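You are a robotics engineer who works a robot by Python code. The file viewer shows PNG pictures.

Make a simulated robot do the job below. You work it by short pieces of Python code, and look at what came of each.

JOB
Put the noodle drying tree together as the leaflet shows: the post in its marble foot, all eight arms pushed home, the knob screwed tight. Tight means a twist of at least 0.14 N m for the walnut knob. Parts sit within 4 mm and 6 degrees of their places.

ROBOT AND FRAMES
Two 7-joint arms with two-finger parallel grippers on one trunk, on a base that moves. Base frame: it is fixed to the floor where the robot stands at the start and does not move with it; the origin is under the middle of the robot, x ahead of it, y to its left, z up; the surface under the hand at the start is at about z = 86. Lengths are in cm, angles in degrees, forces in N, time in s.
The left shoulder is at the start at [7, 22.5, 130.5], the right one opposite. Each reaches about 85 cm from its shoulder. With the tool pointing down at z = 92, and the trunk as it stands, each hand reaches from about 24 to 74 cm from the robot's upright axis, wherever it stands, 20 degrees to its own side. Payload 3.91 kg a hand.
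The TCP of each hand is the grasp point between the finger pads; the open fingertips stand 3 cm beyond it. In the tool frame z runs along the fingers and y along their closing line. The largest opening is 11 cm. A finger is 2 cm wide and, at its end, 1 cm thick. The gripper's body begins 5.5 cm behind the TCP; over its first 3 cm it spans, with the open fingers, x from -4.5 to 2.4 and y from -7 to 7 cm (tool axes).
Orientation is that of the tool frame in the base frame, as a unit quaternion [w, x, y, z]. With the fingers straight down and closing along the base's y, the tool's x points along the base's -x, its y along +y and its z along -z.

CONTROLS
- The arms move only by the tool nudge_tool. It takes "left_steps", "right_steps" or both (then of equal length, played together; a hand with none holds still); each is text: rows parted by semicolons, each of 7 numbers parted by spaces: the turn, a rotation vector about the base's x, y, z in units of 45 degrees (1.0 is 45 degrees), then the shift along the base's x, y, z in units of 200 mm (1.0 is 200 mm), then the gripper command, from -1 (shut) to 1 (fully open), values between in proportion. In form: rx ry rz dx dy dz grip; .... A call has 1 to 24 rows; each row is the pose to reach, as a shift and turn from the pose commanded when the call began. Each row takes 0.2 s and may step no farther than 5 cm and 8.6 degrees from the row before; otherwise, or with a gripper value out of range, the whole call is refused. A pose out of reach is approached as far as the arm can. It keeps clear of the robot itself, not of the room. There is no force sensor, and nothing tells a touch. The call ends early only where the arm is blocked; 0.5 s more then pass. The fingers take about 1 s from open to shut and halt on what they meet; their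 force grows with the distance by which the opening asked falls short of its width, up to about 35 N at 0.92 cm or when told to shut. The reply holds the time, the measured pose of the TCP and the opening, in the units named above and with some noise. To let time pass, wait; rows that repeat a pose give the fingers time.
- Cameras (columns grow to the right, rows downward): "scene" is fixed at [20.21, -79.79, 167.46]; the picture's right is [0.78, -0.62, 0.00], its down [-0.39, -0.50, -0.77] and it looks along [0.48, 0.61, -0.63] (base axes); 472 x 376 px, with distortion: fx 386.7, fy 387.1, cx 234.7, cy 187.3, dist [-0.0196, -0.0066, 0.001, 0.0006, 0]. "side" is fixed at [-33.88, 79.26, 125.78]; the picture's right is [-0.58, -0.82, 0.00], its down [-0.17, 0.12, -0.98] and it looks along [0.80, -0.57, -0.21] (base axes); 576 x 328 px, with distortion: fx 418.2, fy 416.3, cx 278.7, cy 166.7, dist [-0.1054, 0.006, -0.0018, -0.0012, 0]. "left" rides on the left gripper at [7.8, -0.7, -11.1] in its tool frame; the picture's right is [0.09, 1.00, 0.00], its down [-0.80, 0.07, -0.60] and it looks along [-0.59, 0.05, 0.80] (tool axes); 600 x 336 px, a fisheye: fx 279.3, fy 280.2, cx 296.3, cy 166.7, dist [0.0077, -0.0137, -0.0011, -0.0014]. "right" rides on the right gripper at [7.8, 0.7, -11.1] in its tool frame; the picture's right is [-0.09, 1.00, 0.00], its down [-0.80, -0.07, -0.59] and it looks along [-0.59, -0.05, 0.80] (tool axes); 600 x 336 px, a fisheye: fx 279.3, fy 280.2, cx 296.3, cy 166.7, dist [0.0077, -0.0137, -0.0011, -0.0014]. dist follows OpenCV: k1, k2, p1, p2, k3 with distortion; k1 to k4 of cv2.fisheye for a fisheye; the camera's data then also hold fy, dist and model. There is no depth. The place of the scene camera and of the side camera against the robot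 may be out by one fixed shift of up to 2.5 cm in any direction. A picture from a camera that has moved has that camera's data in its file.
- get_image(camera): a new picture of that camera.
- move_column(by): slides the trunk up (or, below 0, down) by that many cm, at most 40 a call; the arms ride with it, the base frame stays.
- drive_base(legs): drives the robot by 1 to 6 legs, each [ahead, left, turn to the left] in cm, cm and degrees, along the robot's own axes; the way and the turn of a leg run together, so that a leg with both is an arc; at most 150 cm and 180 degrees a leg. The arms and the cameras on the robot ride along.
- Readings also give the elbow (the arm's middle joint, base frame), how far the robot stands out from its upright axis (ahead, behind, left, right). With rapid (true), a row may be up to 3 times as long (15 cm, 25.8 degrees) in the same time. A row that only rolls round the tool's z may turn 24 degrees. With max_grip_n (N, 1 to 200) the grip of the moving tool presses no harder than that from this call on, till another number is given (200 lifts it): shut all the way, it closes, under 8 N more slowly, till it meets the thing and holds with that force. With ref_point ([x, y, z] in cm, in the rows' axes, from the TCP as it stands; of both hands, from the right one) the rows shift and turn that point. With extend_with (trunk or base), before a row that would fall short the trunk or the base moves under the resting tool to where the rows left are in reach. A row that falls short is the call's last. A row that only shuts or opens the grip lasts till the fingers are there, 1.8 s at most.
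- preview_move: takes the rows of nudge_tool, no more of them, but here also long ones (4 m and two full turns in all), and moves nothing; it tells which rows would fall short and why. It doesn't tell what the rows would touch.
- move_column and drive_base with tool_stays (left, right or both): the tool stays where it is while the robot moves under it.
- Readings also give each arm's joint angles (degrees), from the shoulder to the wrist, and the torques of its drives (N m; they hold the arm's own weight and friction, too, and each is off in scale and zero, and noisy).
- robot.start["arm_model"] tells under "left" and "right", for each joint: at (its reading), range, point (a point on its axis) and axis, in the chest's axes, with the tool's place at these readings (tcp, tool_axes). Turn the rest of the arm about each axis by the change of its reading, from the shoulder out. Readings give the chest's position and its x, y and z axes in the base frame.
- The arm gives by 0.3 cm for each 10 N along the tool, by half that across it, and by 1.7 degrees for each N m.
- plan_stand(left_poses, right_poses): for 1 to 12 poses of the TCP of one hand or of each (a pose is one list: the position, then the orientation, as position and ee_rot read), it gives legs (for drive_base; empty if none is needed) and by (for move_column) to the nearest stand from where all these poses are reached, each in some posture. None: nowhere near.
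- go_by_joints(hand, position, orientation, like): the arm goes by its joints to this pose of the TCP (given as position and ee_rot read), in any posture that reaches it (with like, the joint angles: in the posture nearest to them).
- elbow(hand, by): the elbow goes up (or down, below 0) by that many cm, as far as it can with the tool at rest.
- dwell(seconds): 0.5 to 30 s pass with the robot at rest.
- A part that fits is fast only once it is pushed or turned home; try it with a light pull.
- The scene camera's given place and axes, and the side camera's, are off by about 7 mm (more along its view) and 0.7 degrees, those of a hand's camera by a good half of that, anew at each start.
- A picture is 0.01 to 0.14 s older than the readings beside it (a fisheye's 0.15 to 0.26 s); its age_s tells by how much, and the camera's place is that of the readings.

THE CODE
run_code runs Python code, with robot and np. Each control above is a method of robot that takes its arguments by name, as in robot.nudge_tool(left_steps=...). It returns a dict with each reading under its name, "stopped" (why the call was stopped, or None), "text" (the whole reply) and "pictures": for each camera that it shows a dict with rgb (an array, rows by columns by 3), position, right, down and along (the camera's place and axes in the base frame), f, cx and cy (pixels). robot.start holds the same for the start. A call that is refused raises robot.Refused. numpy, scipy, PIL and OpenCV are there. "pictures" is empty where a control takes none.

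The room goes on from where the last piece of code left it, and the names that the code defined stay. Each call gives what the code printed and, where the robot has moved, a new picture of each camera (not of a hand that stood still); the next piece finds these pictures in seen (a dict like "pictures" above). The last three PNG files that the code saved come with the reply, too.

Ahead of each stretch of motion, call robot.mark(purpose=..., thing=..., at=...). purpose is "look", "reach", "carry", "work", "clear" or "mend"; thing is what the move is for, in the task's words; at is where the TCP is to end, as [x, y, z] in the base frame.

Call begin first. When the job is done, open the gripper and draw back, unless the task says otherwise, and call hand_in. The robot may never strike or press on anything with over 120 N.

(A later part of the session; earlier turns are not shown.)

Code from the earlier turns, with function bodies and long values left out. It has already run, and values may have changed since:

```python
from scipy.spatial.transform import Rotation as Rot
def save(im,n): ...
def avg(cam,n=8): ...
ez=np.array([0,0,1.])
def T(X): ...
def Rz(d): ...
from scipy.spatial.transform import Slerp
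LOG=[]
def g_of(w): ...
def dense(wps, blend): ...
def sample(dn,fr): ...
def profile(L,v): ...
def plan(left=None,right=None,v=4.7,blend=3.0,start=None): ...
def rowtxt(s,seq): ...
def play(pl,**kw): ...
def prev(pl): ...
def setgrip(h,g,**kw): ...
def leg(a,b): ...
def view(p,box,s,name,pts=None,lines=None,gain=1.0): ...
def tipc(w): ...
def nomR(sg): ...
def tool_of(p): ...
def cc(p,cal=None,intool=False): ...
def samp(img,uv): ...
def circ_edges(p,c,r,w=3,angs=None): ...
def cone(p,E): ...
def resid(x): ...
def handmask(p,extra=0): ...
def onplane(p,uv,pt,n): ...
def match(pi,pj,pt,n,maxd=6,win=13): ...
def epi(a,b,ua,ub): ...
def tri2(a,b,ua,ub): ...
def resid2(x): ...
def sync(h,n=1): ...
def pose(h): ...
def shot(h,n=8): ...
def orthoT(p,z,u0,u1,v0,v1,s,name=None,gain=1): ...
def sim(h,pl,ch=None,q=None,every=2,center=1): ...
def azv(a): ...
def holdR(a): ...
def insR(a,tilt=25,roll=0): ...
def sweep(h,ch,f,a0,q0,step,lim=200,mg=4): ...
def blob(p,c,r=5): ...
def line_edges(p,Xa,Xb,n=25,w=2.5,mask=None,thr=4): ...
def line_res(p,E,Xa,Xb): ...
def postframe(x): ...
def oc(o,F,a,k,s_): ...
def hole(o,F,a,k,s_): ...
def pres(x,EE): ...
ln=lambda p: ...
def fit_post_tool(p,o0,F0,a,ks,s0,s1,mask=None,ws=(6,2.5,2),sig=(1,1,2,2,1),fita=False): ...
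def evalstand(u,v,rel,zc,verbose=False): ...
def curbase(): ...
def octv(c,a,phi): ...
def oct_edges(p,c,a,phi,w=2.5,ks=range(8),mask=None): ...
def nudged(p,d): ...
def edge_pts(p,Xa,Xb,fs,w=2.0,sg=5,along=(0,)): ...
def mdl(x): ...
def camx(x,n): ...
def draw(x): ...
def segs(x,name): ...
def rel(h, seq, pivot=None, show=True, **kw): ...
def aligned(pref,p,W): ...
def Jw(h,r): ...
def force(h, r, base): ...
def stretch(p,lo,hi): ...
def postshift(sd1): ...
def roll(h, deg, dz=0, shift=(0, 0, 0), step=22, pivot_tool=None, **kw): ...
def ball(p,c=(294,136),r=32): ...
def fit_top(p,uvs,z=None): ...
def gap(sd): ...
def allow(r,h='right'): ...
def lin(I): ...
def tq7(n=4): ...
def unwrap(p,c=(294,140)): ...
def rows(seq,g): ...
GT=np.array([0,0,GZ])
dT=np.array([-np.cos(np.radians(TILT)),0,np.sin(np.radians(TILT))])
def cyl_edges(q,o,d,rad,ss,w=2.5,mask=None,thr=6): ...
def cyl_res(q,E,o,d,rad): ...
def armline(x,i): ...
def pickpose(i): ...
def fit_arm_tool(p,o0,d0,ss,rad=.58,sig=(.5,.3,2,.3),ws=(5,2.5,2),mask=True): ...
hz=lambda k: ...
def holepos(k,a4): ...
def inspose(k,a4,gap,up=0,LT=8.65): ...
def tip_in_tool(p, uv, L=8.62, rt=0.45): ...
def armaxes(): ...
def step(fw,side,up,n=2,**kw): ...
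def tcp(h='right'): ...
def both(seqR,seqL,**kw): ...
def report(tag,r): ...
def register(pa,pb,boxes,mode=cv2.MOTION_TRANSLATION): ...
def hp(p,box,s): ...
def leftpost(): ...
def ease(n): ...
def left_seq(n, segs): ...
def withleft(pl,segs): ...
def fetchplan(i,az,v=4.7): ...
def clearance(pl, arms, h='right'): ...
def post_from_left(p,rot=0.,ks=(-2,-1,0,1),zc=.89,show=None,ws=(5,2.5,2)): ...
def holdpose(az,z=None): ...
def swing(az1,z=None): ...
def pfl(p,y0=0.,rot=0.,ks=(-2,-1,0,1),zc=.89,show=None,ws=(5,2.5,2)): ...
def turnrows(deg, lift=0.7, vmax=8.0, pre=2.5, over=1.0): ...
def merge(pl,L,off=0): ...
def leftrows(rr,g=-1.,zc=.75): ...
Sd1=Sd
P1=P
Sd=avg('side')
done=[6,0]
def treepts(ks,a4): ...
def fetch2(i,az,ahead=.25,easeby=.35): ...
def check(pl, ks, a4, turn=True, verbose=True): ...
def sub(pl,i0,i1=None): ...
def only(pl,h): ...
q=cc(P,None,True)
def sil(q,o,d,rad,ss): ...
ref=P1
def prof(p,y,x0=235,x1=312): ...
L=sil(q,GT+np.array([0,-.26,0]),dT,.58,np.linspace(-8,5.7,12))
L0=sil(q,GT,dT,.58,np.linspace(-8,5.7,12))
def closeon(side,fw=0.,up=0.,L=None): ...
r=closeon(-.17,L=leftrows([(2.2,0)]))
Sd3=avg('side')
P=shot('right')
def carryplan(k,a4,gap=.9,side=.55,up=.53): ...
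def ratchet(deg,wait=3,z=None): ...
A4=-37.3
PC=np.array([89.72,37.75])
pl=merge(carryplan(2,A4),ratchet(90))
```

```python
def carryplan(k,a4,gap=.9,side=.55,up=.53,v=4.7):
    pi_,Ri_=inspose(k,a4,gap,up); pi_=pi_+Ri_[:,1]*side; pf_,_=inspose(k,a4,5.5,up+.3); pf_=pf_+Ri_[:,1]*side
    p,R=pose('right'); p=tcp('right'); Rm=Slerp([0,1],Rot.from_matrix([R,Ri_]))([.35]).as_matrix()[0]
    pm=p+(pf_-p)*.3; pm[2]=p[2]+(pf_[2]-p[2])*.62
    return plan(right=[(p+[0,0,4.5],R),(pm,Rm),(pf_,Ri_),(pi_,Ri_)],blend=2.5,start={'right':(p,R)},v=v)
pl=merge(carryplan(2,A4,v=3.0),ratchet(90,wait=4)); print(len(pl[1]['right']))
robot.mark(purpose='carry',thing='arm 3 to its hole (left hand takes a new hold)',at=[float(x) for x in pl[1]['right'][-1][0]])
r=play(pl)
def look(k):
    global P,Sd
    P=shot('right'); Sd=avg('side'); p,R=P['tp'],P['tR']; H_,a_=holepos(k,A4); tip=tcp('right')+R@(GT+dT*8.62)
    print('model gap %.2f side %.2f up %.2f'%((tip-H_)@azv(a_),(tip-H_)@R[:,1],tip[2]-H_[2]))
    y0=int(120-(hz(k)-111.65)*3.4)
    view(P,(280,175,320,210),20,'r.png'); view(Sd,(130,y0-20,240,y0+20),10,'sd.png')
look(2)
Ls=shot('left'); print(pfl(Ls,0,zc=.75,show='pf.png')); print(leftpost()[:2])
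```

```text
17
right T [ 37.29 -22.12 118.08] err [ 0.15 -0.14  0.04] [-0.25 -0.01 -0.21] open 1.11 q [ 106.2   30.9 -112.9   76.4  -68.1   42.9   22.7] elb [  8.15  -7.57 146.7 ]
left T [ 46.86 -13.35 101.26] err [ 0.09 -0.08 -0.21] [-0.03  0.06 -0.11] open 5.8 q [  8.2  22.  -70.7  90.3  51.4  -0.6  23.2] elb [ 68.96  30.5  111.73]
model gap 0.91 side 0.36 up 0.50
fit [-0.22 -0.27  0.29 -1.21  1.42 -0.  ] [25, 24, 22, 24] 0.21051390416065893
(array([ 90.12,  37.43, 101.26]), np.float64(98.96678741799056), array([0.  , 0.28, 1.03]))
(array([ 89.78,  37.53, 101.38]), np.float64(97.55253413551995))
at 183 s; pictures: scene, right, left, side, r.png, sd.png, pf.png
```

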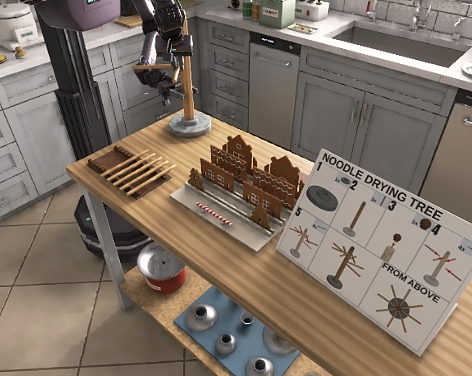

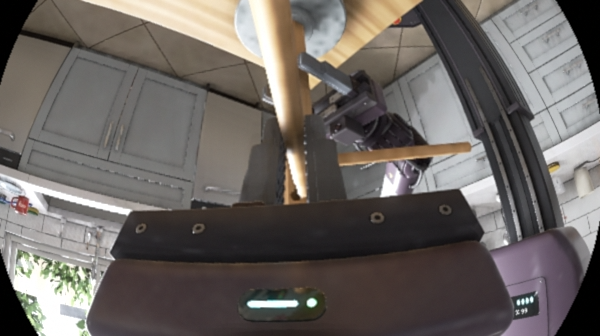

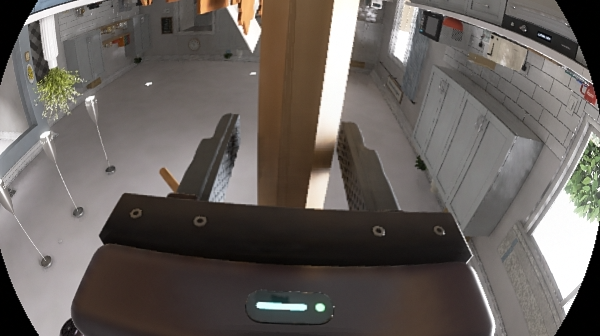

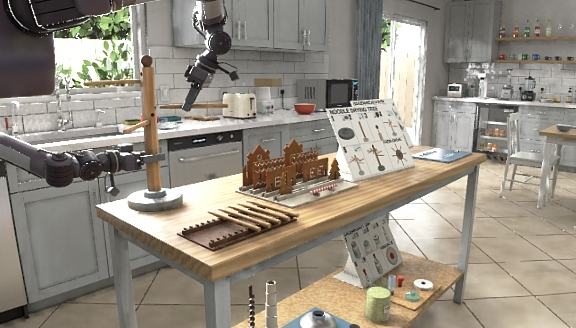

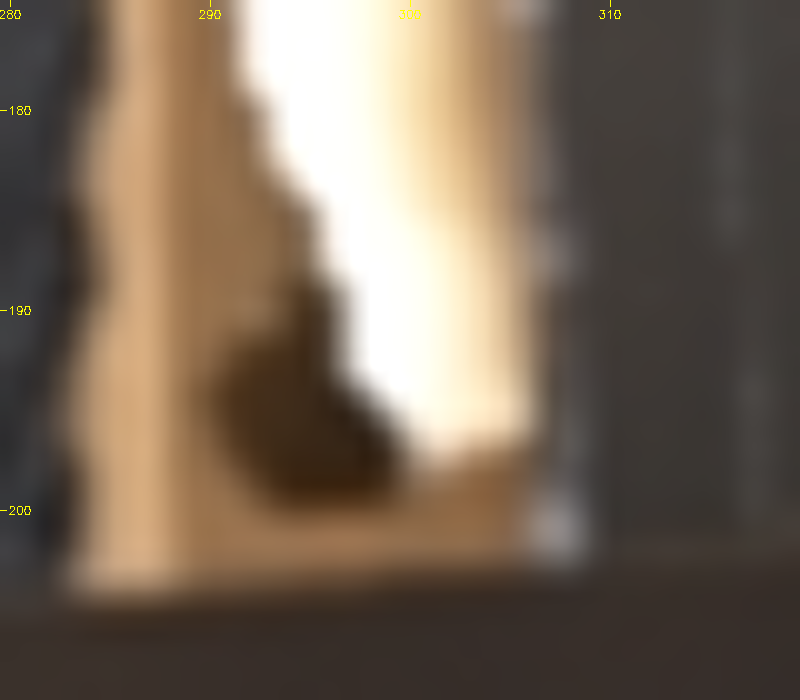

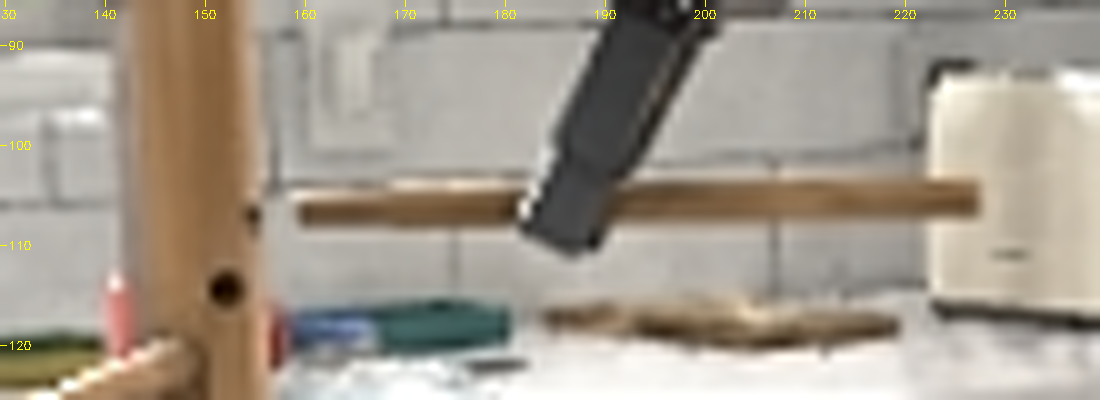

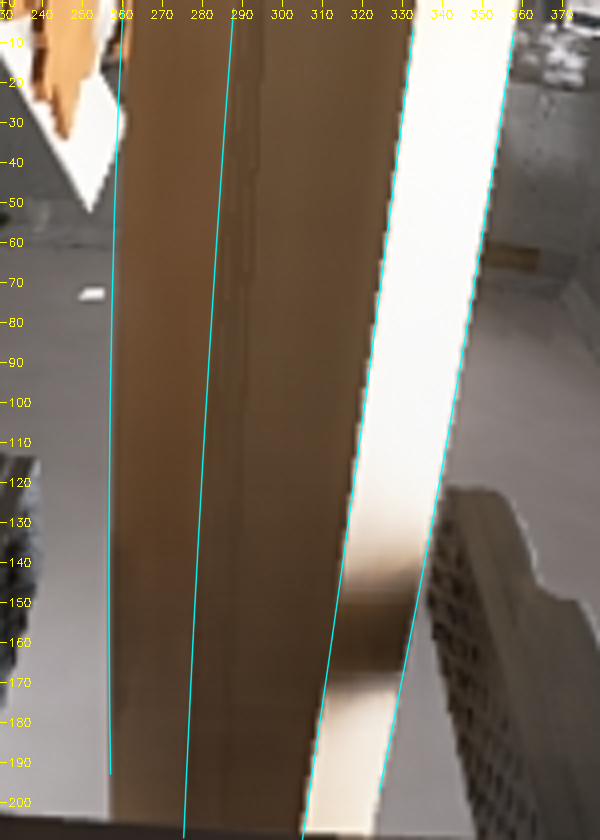

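```python
def align(fw,side,up,ly=None,lz=0.,lrot=0.):
    p,R=pose('right'); d,y=armaxes(); p1=p+d*fw+y*side+ez*up
    pl=({'right':(p,R)},{'right':[(p1,R,-1.)]})
    if ly is not None:
        pL,RL=pose('left'); q1=pL+RL[:,1]*ly+RL[:,2]*lz; R1=Rz(lrot)@RL
        pl=merge(pl,((pL,RL),[(q1,R1,g_of(4.8)),(q1,R1,-1.)]))
    return play(pl)
p,R=pose('right'); d,y=armaxes()
robot.mark(purpose='carry',thing='arm 3 into its hole',at=[float(x) for x in p+d*4.2-y*.66-ez*.24])
r=align(.75,-.66,-.24,.31,.25); baseA=LOG[-1:]; look(2)
```

```text
right T [ 38.09 -22.15 117.87] err [-0.19 -0.08  0.03] [-0.01  0.13 -0.04] open 1.11 q [ 105.7   29.5 -112.5   75.5  -67.9   42.7   23.4] elb [  9.    -7.88 146.56]
left T [ 47.17 -13.55 101.33] err [0.   0.07 0.07] [-0.06  0.08  0.02] open 3.77 q [  8.5  22.2 -70.4  90.2  50.9  -0.6  23.6] elb [ 68.94  30.29 111.63]
model gap 0.27 side -0.22 up 0.29
at 185 s; pictures: scene, right, left, side, r.png, sd.png
```

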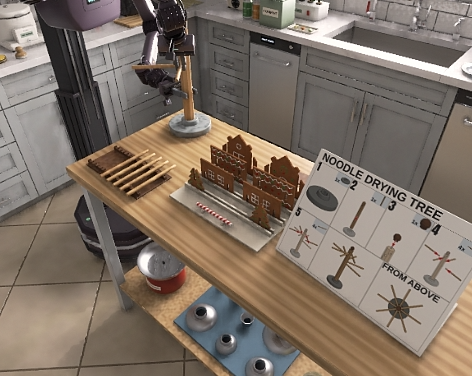

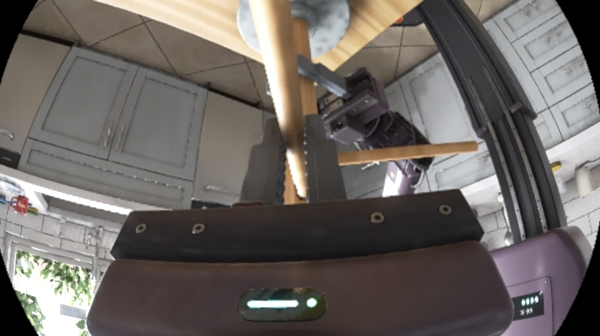

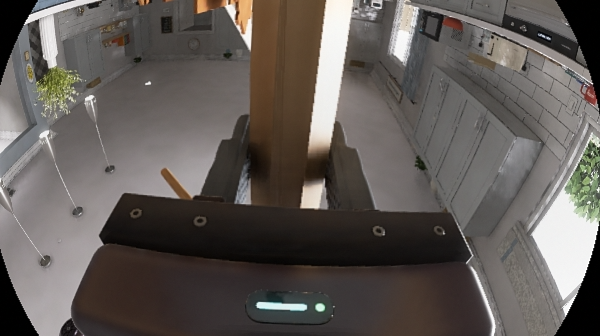

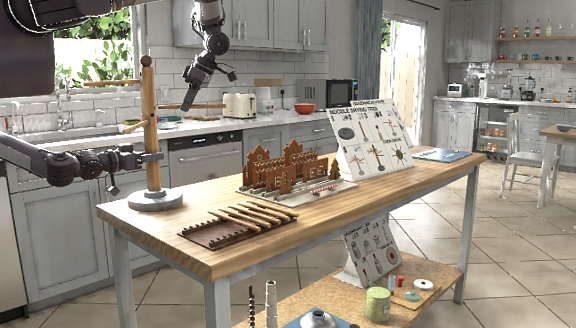

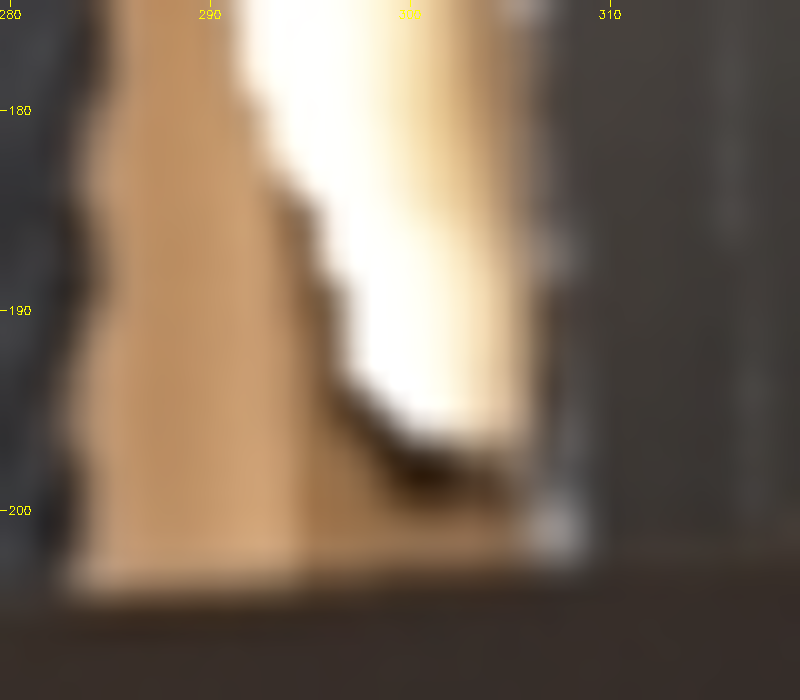

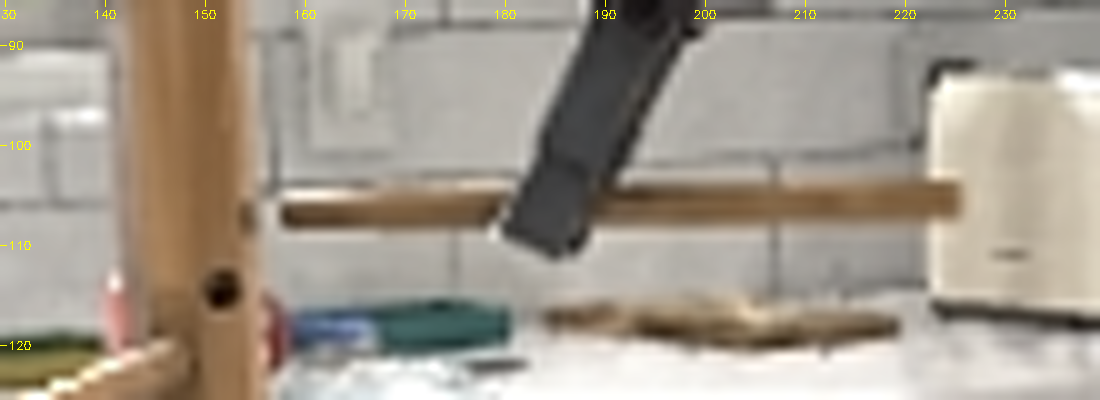

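```python
def enter(side,up,fws):
    d,y=armaxes(); o=y*side+ez*up
    r=rel('right',[(o+d*f,[0,0,0]) for f in fws]); return r
def showF(r,base):
    d,y=armaxes(); F=force('right',r,base); print('F fw,side,up %.1f %.1f %.1f'%(F[:3]@d,F[:3]@y,F[2]),F[3:]); return F[:3]@d
p0=tcp('right'); Sd0=Sd
r=enter(-.1,-.07,[.4,1.0,1.7]); showF(r,baseA); look(2); print('knob',register(Sd0,Sd,[(140,52,156,72)]))
```

```text
right moved [ 0.92  1.17 -0.01] [-0.1  -0.08 -0.25] asked [ 1.12  1.29 -0.07] pos [83.46, 29.43, 117.91] open 1.11 tq [18.11, -2.51, 7.62, -0.75, 0.78, 1.04, 0.03] None
F fw,side,up 6.3 0.4 -2.8 [-0.17 -0.06 -0.12]
model gap -1.09 side -0.23 up 0.33
knob [[ 1.    0.   -1.5 ]
 [ 0.    1.    0.03]]
at 186 s; pictures: scene, right, left, side, r.png, sd.png
```

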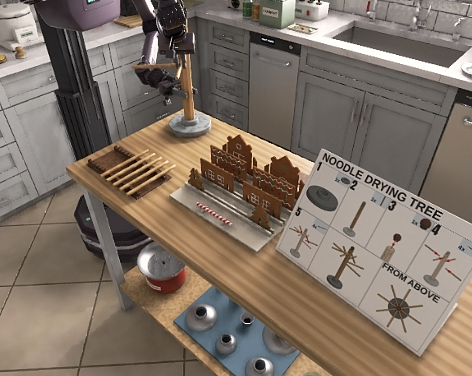

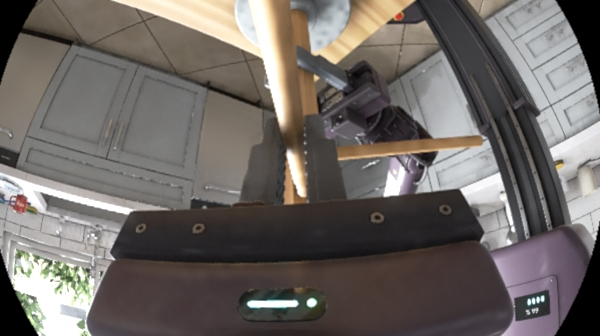

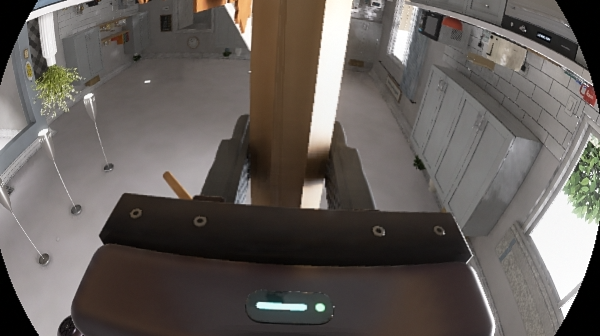

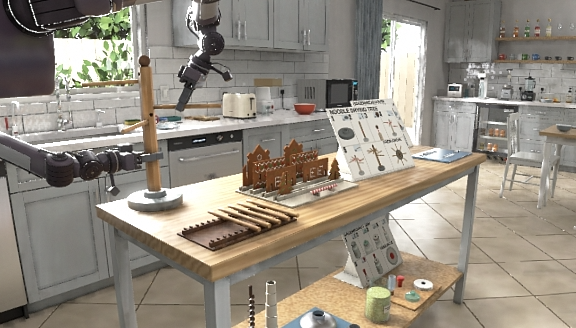

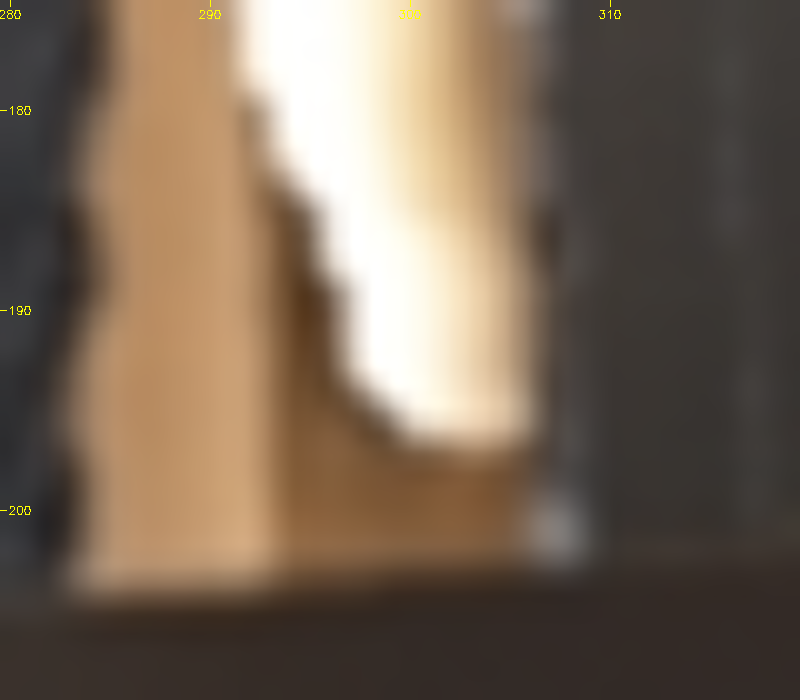

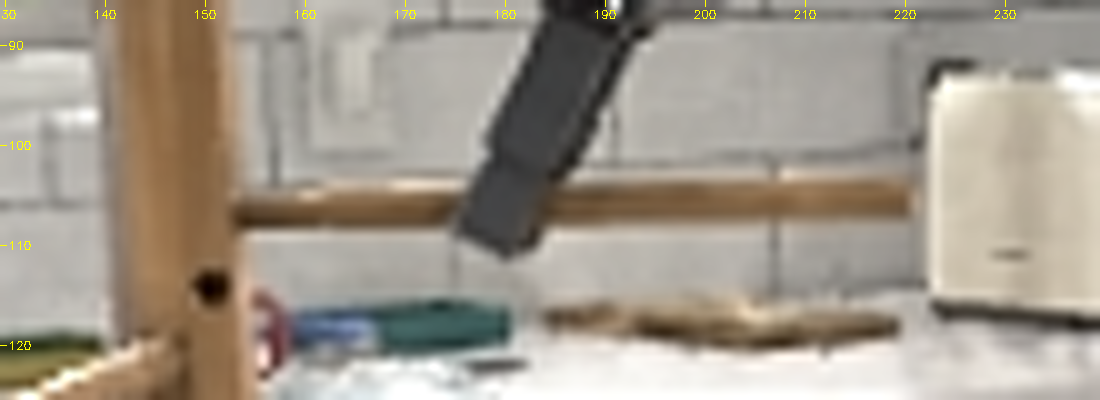

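```python
p,R=pose('right'); d,y=armaxes()
robot.mark(purpose='mend',thing='arm 3 caught on the rim of its hole',at=[float(x) for x in p-d*.7-y*.2])
r=rel('right',[(-d*.6,[0,0,0]),(-d*.85-y*.2-ez*.08,[0,0,0])]); showF(r,baseA); look(2); print('knob',register(Sd0,Sd,[(140,52,156,72)]))
```

```text
right moved [-0.19 -0.7  -0.06] [0.16 0.04 0.22] asked [-0.36 -0.79 -0.08] pos [83.39, 28.86, 117.82] open 1.11 tq [20.37, 0.73, 7.54, -1.87, 0.39, 0.43, -0.06] None
F fw,side,up 0.9 2.5 0.8 [-0.46 -0.29 -0.19]
model gap -0.51 side -0.48 up 0.27
knob [[1.   0.   0.24]
 [0.   1.   0.02]]
at 186 s; pictures: scene, right, left, side, r.png, sd.png
```

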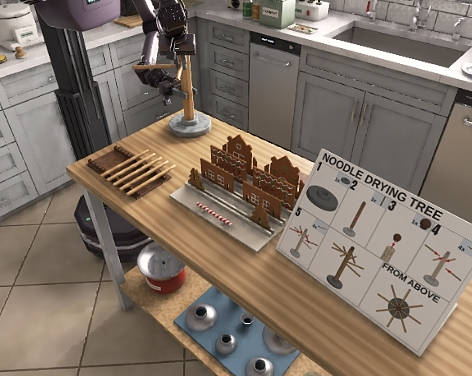

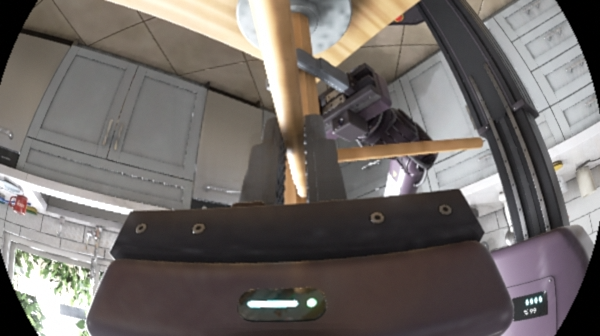

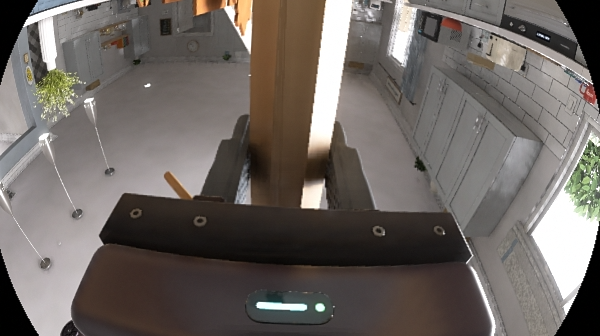

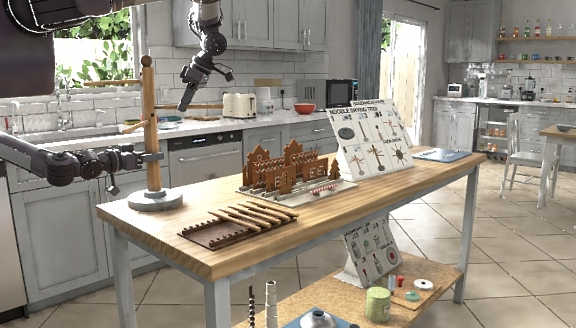

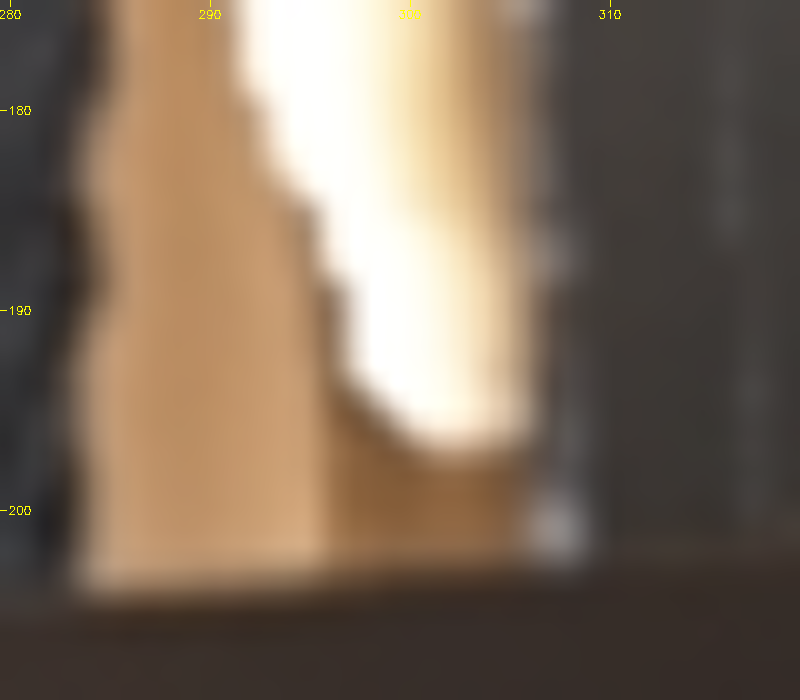

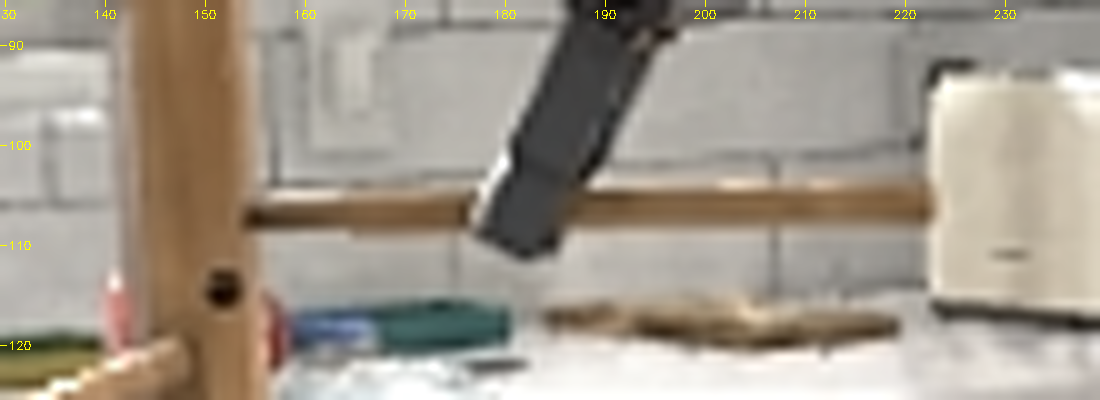

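```python
p,R=pose('right'); d,y=armaxes(); p0=tcp('right')
robot.mark(purpose='carry',thing='arm 3 into its hole',at=[float(x) for x in p+d*3.1])
r=enter(0,-.05,[.3,.9]); f=showF(r,baseA); look(2); print('knob',register(Sd0,Sd,[(140,52,156,72)]))
```

```text
right moved [ 0.37  0.79 -0.03] [-0.09  0.09  0.14] asked [ 0.55  0.71 -0.05] pos [83.71, 29.52, 117.79] open 1.11 tq [19.92, 1.82, 7.7, -3.08, 0.52, 0.63, -0.1] None
F fw,side,up -1.6 1.6 0.9 [ 0.08 -0.62 -0.12]
model gap -1.29 side -0.29 up 0.22
knob [[ 1.    0.   -0.06]
 [ 0.    1.   -0.  ]]
at 187 s; pictures: scene, right, left, side, r.png, sd.png
```

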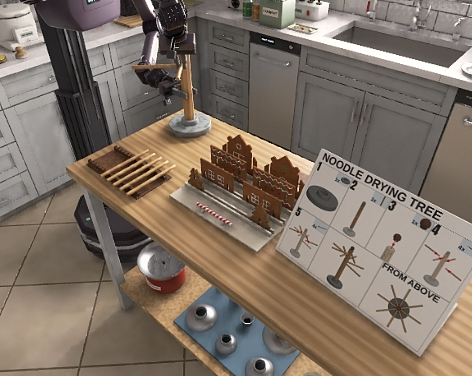

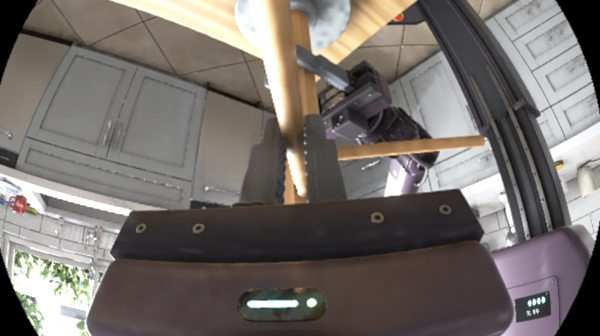

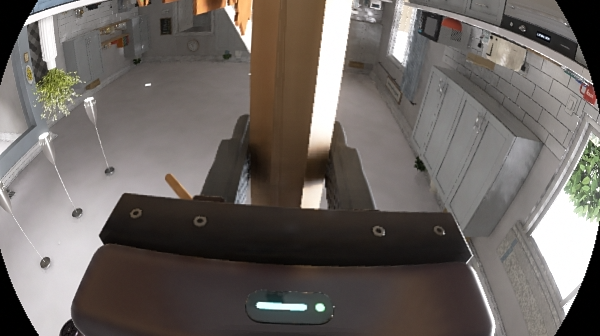

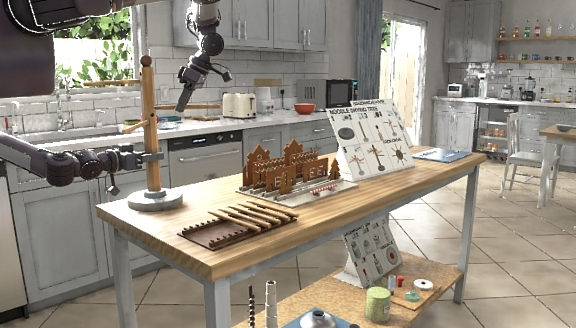

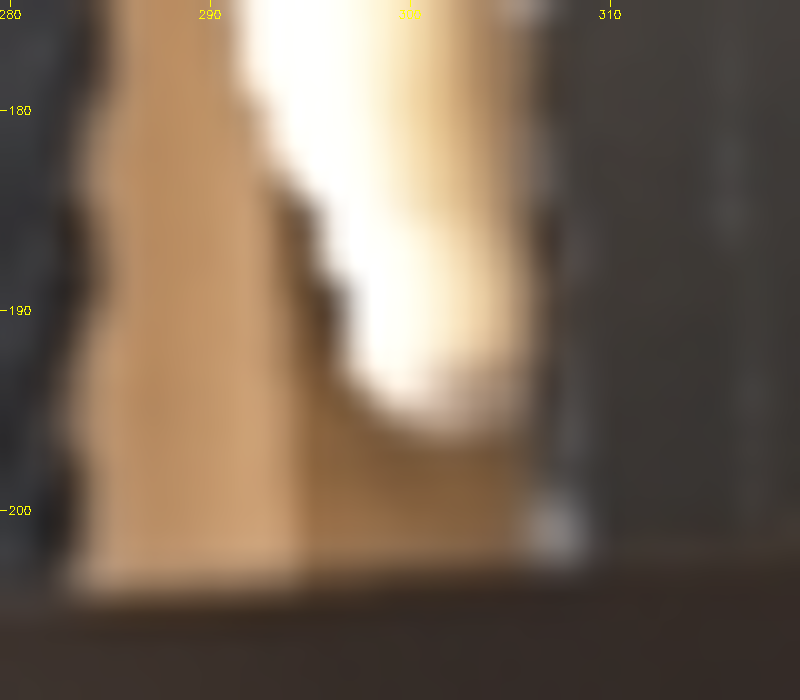

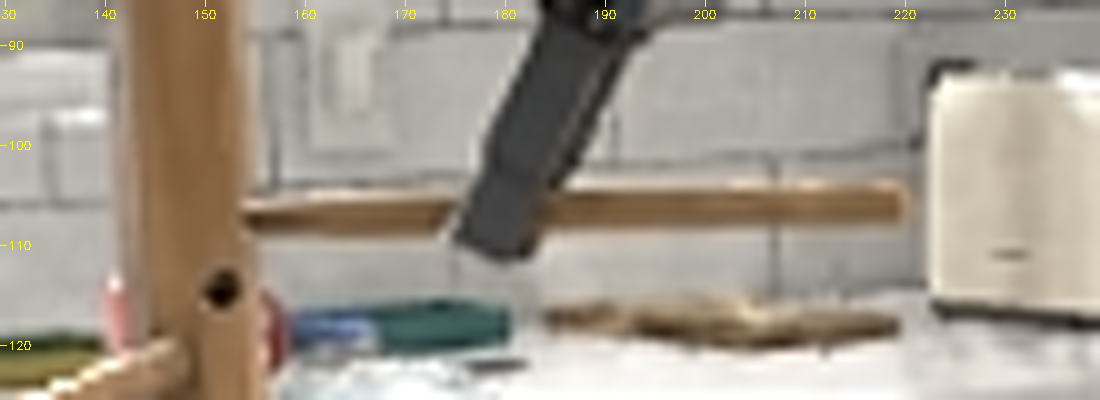

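```python
p,R=pose('right'); d,y=armaxes(); robot.mark(purpose='work',thing='push arm 3 home',at=[float(x) for x in p+d*2.5])
baseB=LOG[-2:]
r=enter(-.04,0,[1.,2.,2.5,2.75]); f=showF(r,baseB); look(2); print('knob',register(Sd0,Sd,[(140,52,156,72)]))
```

```text
right moved [ 1.65  2.07 -0.15] [ 0.25 -0.11 -0.12] asked [1.7  2.16 0.  ] pos [85.34, 31.65, 117.63] open 1.11 tq [19.42, -0.54, 8.55, -0.99, 0.89, 1.04, 0.05] None
F fw,side,up 5.0 -0.1 -0.6 [-0.1   0.04 -0.16]
model gap -3.96 side -0.32 up 0.11
knob [[ 1.    0.   -1.06]
 [ 0.    1.   -0.06]]
at 188 s; pictures: scene, right, left, side, r.png, sd.png
```

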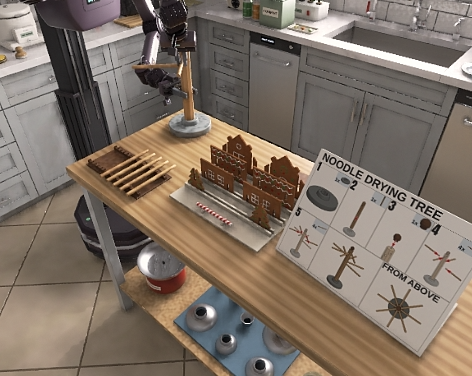

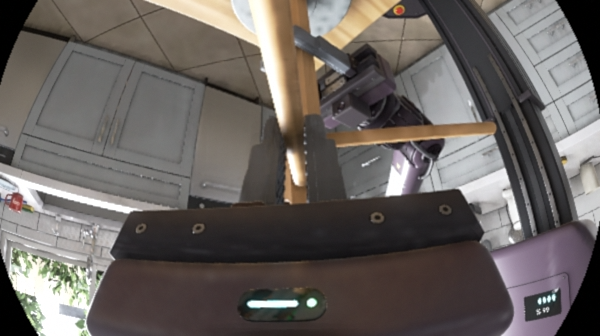

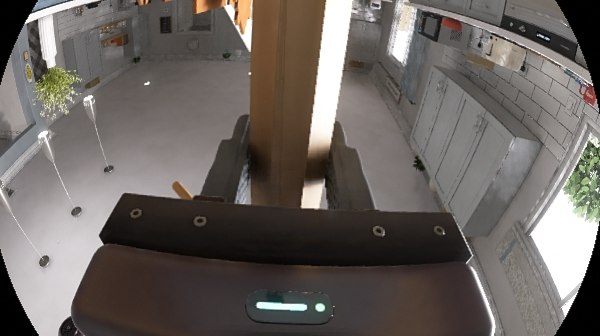

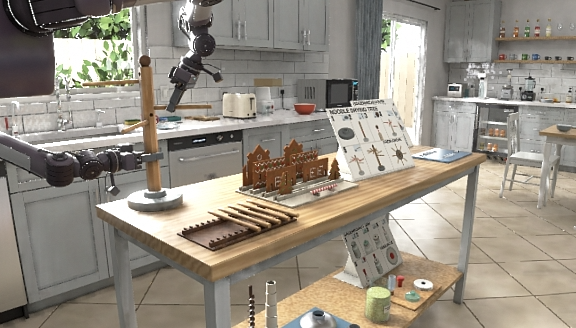

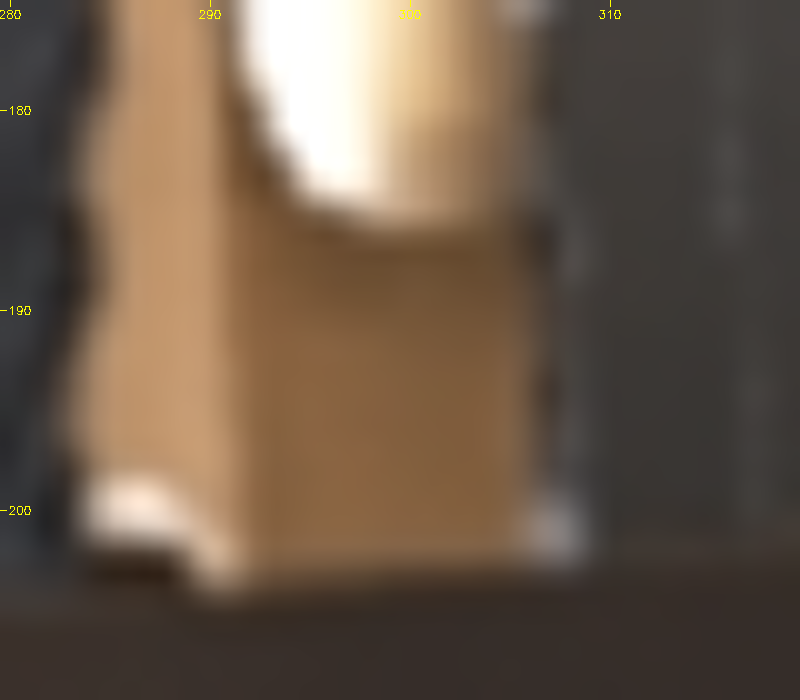

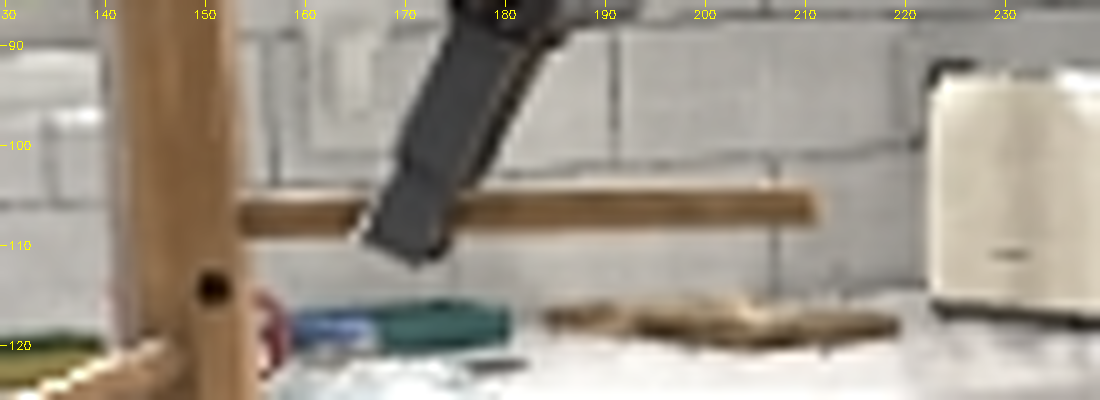

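```python
done=[6,0,2]; A4=-37.4; PC=np.array([90.05,37.55])
def turnrows(deg,lift=.8,vmax=8.0,pre=2.5,over=3.0):
    sg=np.sign(deg); tot=abs(deg)+over-pre; n=1
    while True:
        w=np.ones(n)
        if n>=3: w[0]=.6; w[-1]=.5
        if tot*w.max()/w.sum()<=vmax: break
        n+=1
    f=np.cumsum(w)/w.sum(); zf=np.minimum(1,.25+.75*np.arange(n)/max(1,n-1))
    return [(sg*pre,0.)]+[(sg*(pre+tot*a),lift*b) for a,b in zip(f,zf)]+[(deg,lift*.7),(deg,-.05)]
plR=fetch2(3,232.6,ahead=.2,easeby=.4); print(len(plR[1]['right']))
pl=merge(plR,leftrows(turnrows(-90,.9)),off=7); o=check(pl,done,A4); prev(pl)
```

```text
16
row a4 handgap  Rlinks e  Llinks e
[[   0.   -37.4   -0.1   13.9    0.    14.4    0. ]
 [   1.   -37.4    0.7   13.9    0.    14.4    0. ]
 [   2.   -37.4    1.3   16.4    0.    14.4    0. ]
 [   3.   -37.4    2.4   18.1    0.    14.4    0. ]
 [   4.   -37.4    2.3   18.6    0.    14.4    0. ]
 [   5.   -37.4    3.1   20.2    0.    14.4    0. ]
 [   6.   -37.4    5.8   22.7    0.    14.4    0. ]
 [   7.   -39.9    7.9   23.1    0.    14.4    0. ]
 [   8.   -44.4    9.3   21.5    0.    14.3    0. ]
 [   9.   -51.9   10.6   20.4    0.    14.2    0. ]
 [  10.   -59.3   11.6   20.3    0.    14.2    0. ]
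 [  11.   -66.8   13.9   21.2    0.    14.2    0. ]
 [  12.   -74.3   17.    23.2    0.    14.1    0. ]
 [  13.   -81.8   19.    25.     0.    14.1    0. ]
 [  14.   -89.3   19.3   25.6    0.    14.     0. ]
 [  15.   -96.7   20.    26.6    0.    14.     0. ]
 [  16.  -104.2   21.3   28.1    0.    14.     0. ]
 [  17.  -111.7   22.9   30.1    0.    13.9    0. ]
 [  18.  -119.2   24.6   32.1    0.    12.2    0. ]
 [  19.  -126.7   26.6   34.3    0.     9.8    0. ]
 [  20.  -130.4   27.6   35.4    0.     8.5    0. ]
 [  21.  -127.4   26.8   34.5    0.     9.4    0. ]
 [  22.  -127.4   26.8   34.5    0.     9.2    0. ]]
{'left': array([ 56.,  21., -97.,  46., -18.,  79.,  36.]), 'right': array([ 58.,  65., -99.,  82., -37.,  17.,  30.])}
23 rows; every row is in reach
at 188 s; pictures: scene, side
```

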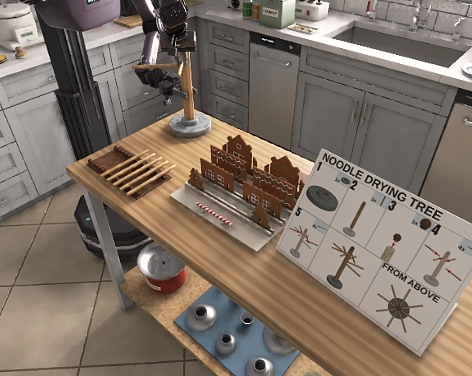

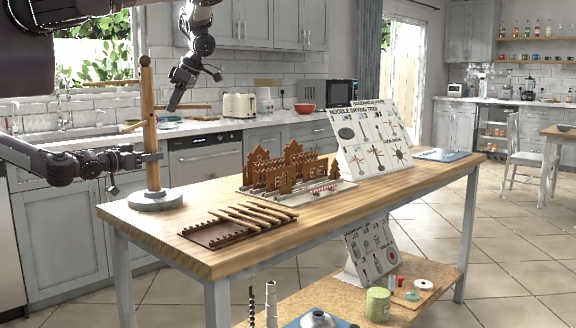

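```python
pl=merge(plR,leftrows(turnrows(-85,.9)),off=7); o=check(pl,done,A4,verbose=False); print(len(o),o[:,5].min(),o[2:,2].min(),o[:,1].round(0))
Sd0=avg('side')
robot.mark(purpose='clear',thing='arm 3',at=[float(x) for x in pl[1]['right'][1][0]])
r=play(only(sub(pl,0,2),'right'))
robot.mark(purpose='reach',thing='arm 4 (left hand turns the tree)',at=[float(x) for x in pl[1]['right'][-1][0]])
r=play(sub(pl,2))
Ls=shot('left'); print(pfl(Ls,0,zc=.75)); print(leftpost()[:2], r['left_joint torques'])
Sd=avg('side'); print('knob',register(Sd1,Sd,[(140,52,156,72)]))
def picklook():
    global P
    P=shot('right')
    for y in (5,60,100):
        pr=prof(P,y); g=np.linalg.norm(np.gradient(pr,axis=0),axis=1); idx=[i for i in range(1,len(g)-1) if g[i]>g[i-1] and g[i]>=g[i+1] and g[i]>9]
        print(y,[(i+235,int(g[i])) for i in idx],'ref',{5:(249,289),60:(263,297),100:(273,300)}[y])
    view(P,(220,0,350,210),4,'r.png',lines=L0,gain=1.1)
picklook(); pk,Rk=pickpose(3); print(tcp('right')-pk)
```

```text
22 10.216751314885414 1.3 [ -37.  -37.  -37.  -37.  -37.  -37.  -37.  -40.  -45.  -52.  -60.  -68.  -75.  -83.  -91.  -98. -106. -114. -122. -125. -122. -122.]
right T [ 41.29 -19.52 117.57] err [ 0.09 -0.08 -0.06] [ 0.07 -0.11 -0.03] open 2.71 q [ 103.7   28.6 -108.3   79.8  -66.8   38.9   29.4] elb [  9.33  -7.92 145.86]
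right T [ 13.97 -17.48  90.18] err [-0.02 -0.17  0.05] [-0.22 -0.04  0.11] open 2.71 q [  75.    64.1 -123.2   84.4  -25.6   19.9   38.1] elb [ -6.98   1.05 135.5 ]
left T [ 47.67 -14.22 101.47] err [-0.17  0.01  0.12] [-0.63 -0.48  0.07] open 3.77 q [ 53.8  26.8 -94.3  55.7 -11.6  70.7  40.3] elb [ 75.5   13.83 123.72]
fit [ 0.12  0.03 -0.15  0.26  0.93  0.  ] [25, 20, 22, 24] 0.16362178110989192
(array([ 90.05,  37.6 , 101.47]), np.float64(13.744585714553676), array([ 0.  , -0.04,  0.62]))
(array([ 89.8 ,  37.48, 101.52]), np.float64(12.811192764340877)) [14.38, -1.09, 6.08, 2.26, 0.17, 0.79, 0.23]
knob [[ 1.    0.    0.69]
 [ 0.    1.   -0.12]]
5 [(255, 32), (259, 15), (294, 31), (297, 27), (307, 14), (310, 21)] ref (249, 289)
60 [(267, 43), (291, 9), (295, 15), (300, 11)] ref (263, 297)
100 [(269, 11), (276, 22), (281, 13), (284, 14), (293, 16), (298, 21), (304, 19)] ref (273, 300)
[ 0.06 -0.16  0.07]
at 194 s; pictures: scene, right, left, side, r.png
```

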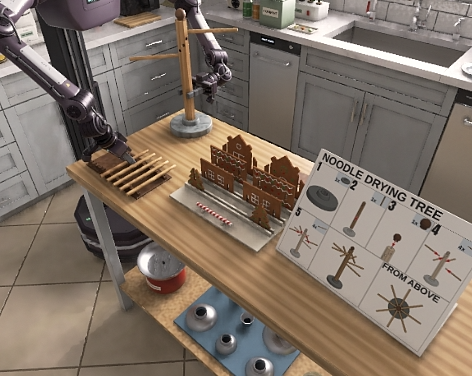

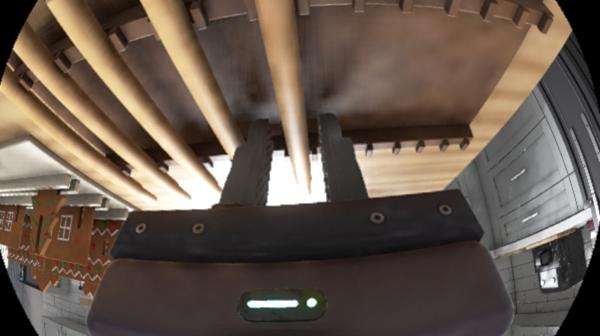

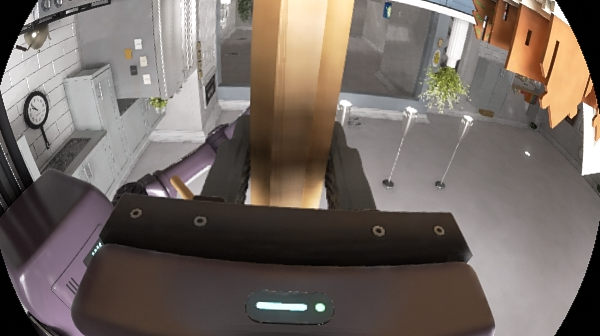

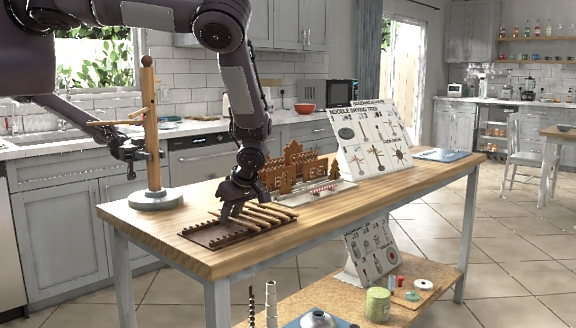

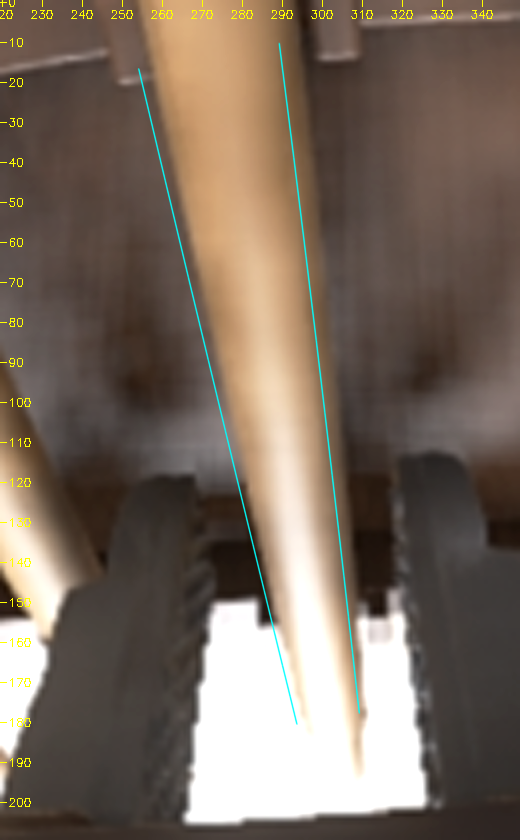

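```python
robot.mark(purpose='reach',thing='arm 4',at=[float(x) for x in pose('right')[0]])
r=closeon(.15,up=-.1)
A4=-122.0; PC=np.array([89.95,38.0])
pl=carryplan(4,A4,gap=1.0,side=.25,up=.5); o=check(pl,done,A4,turn=False,verbose=False); print(o[:,2:5].min(0),o[:,4].max()); pv=prev(pl)
TP=treepts(done,A4); print('held arm gap',min(np.linalg.norm(np.array([p_+R_@(GT+dT*s_) for s_ in np.arange(-11.6,6,1)])[:,None]-TP[None],axis=2).min() for p_,R_,g_ in pl[1]['right']))
if 1.0<r['right_opening']<1.2 and 'every row is in reach' in pv['text'] and o[:,2].min()>2:
    robot.mark(purpose='carry',thing='arm 4 to its hole',at=[float(x) for x in pl[1]['right'][-1][0]])
    r=play(pl); look(4)
```

```text
right T [ 14.13 -17.43  89.95] err [ 0.18 -0.07 -0.13] [0.11 0.02 0.09] open 1.12 q [  74.7   63.9 -123.2   84.5  -25.5   19.8   38.2] elb [ -6.69   0.78 135.01]
[ 8.2  21.61  0.  ] 5.584666449779093e-05
11 rows; every row is in reach
held arm gap 7.425294606950694
right T [ 38.29 -22.81 121.89] err [-0.08  0.05 -0.12] [-0.06  0.07 -0.07] open 1.12 q [ 111.4   24.6 -116.8   70.2  -72.2   51.2   15.4] elb [ 11.12  -7.35 149.28]
model gap 1.01 side 0.35 up 0.35
at 198 s; pictures: scene, right, left, side, r.png, sd.png
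```

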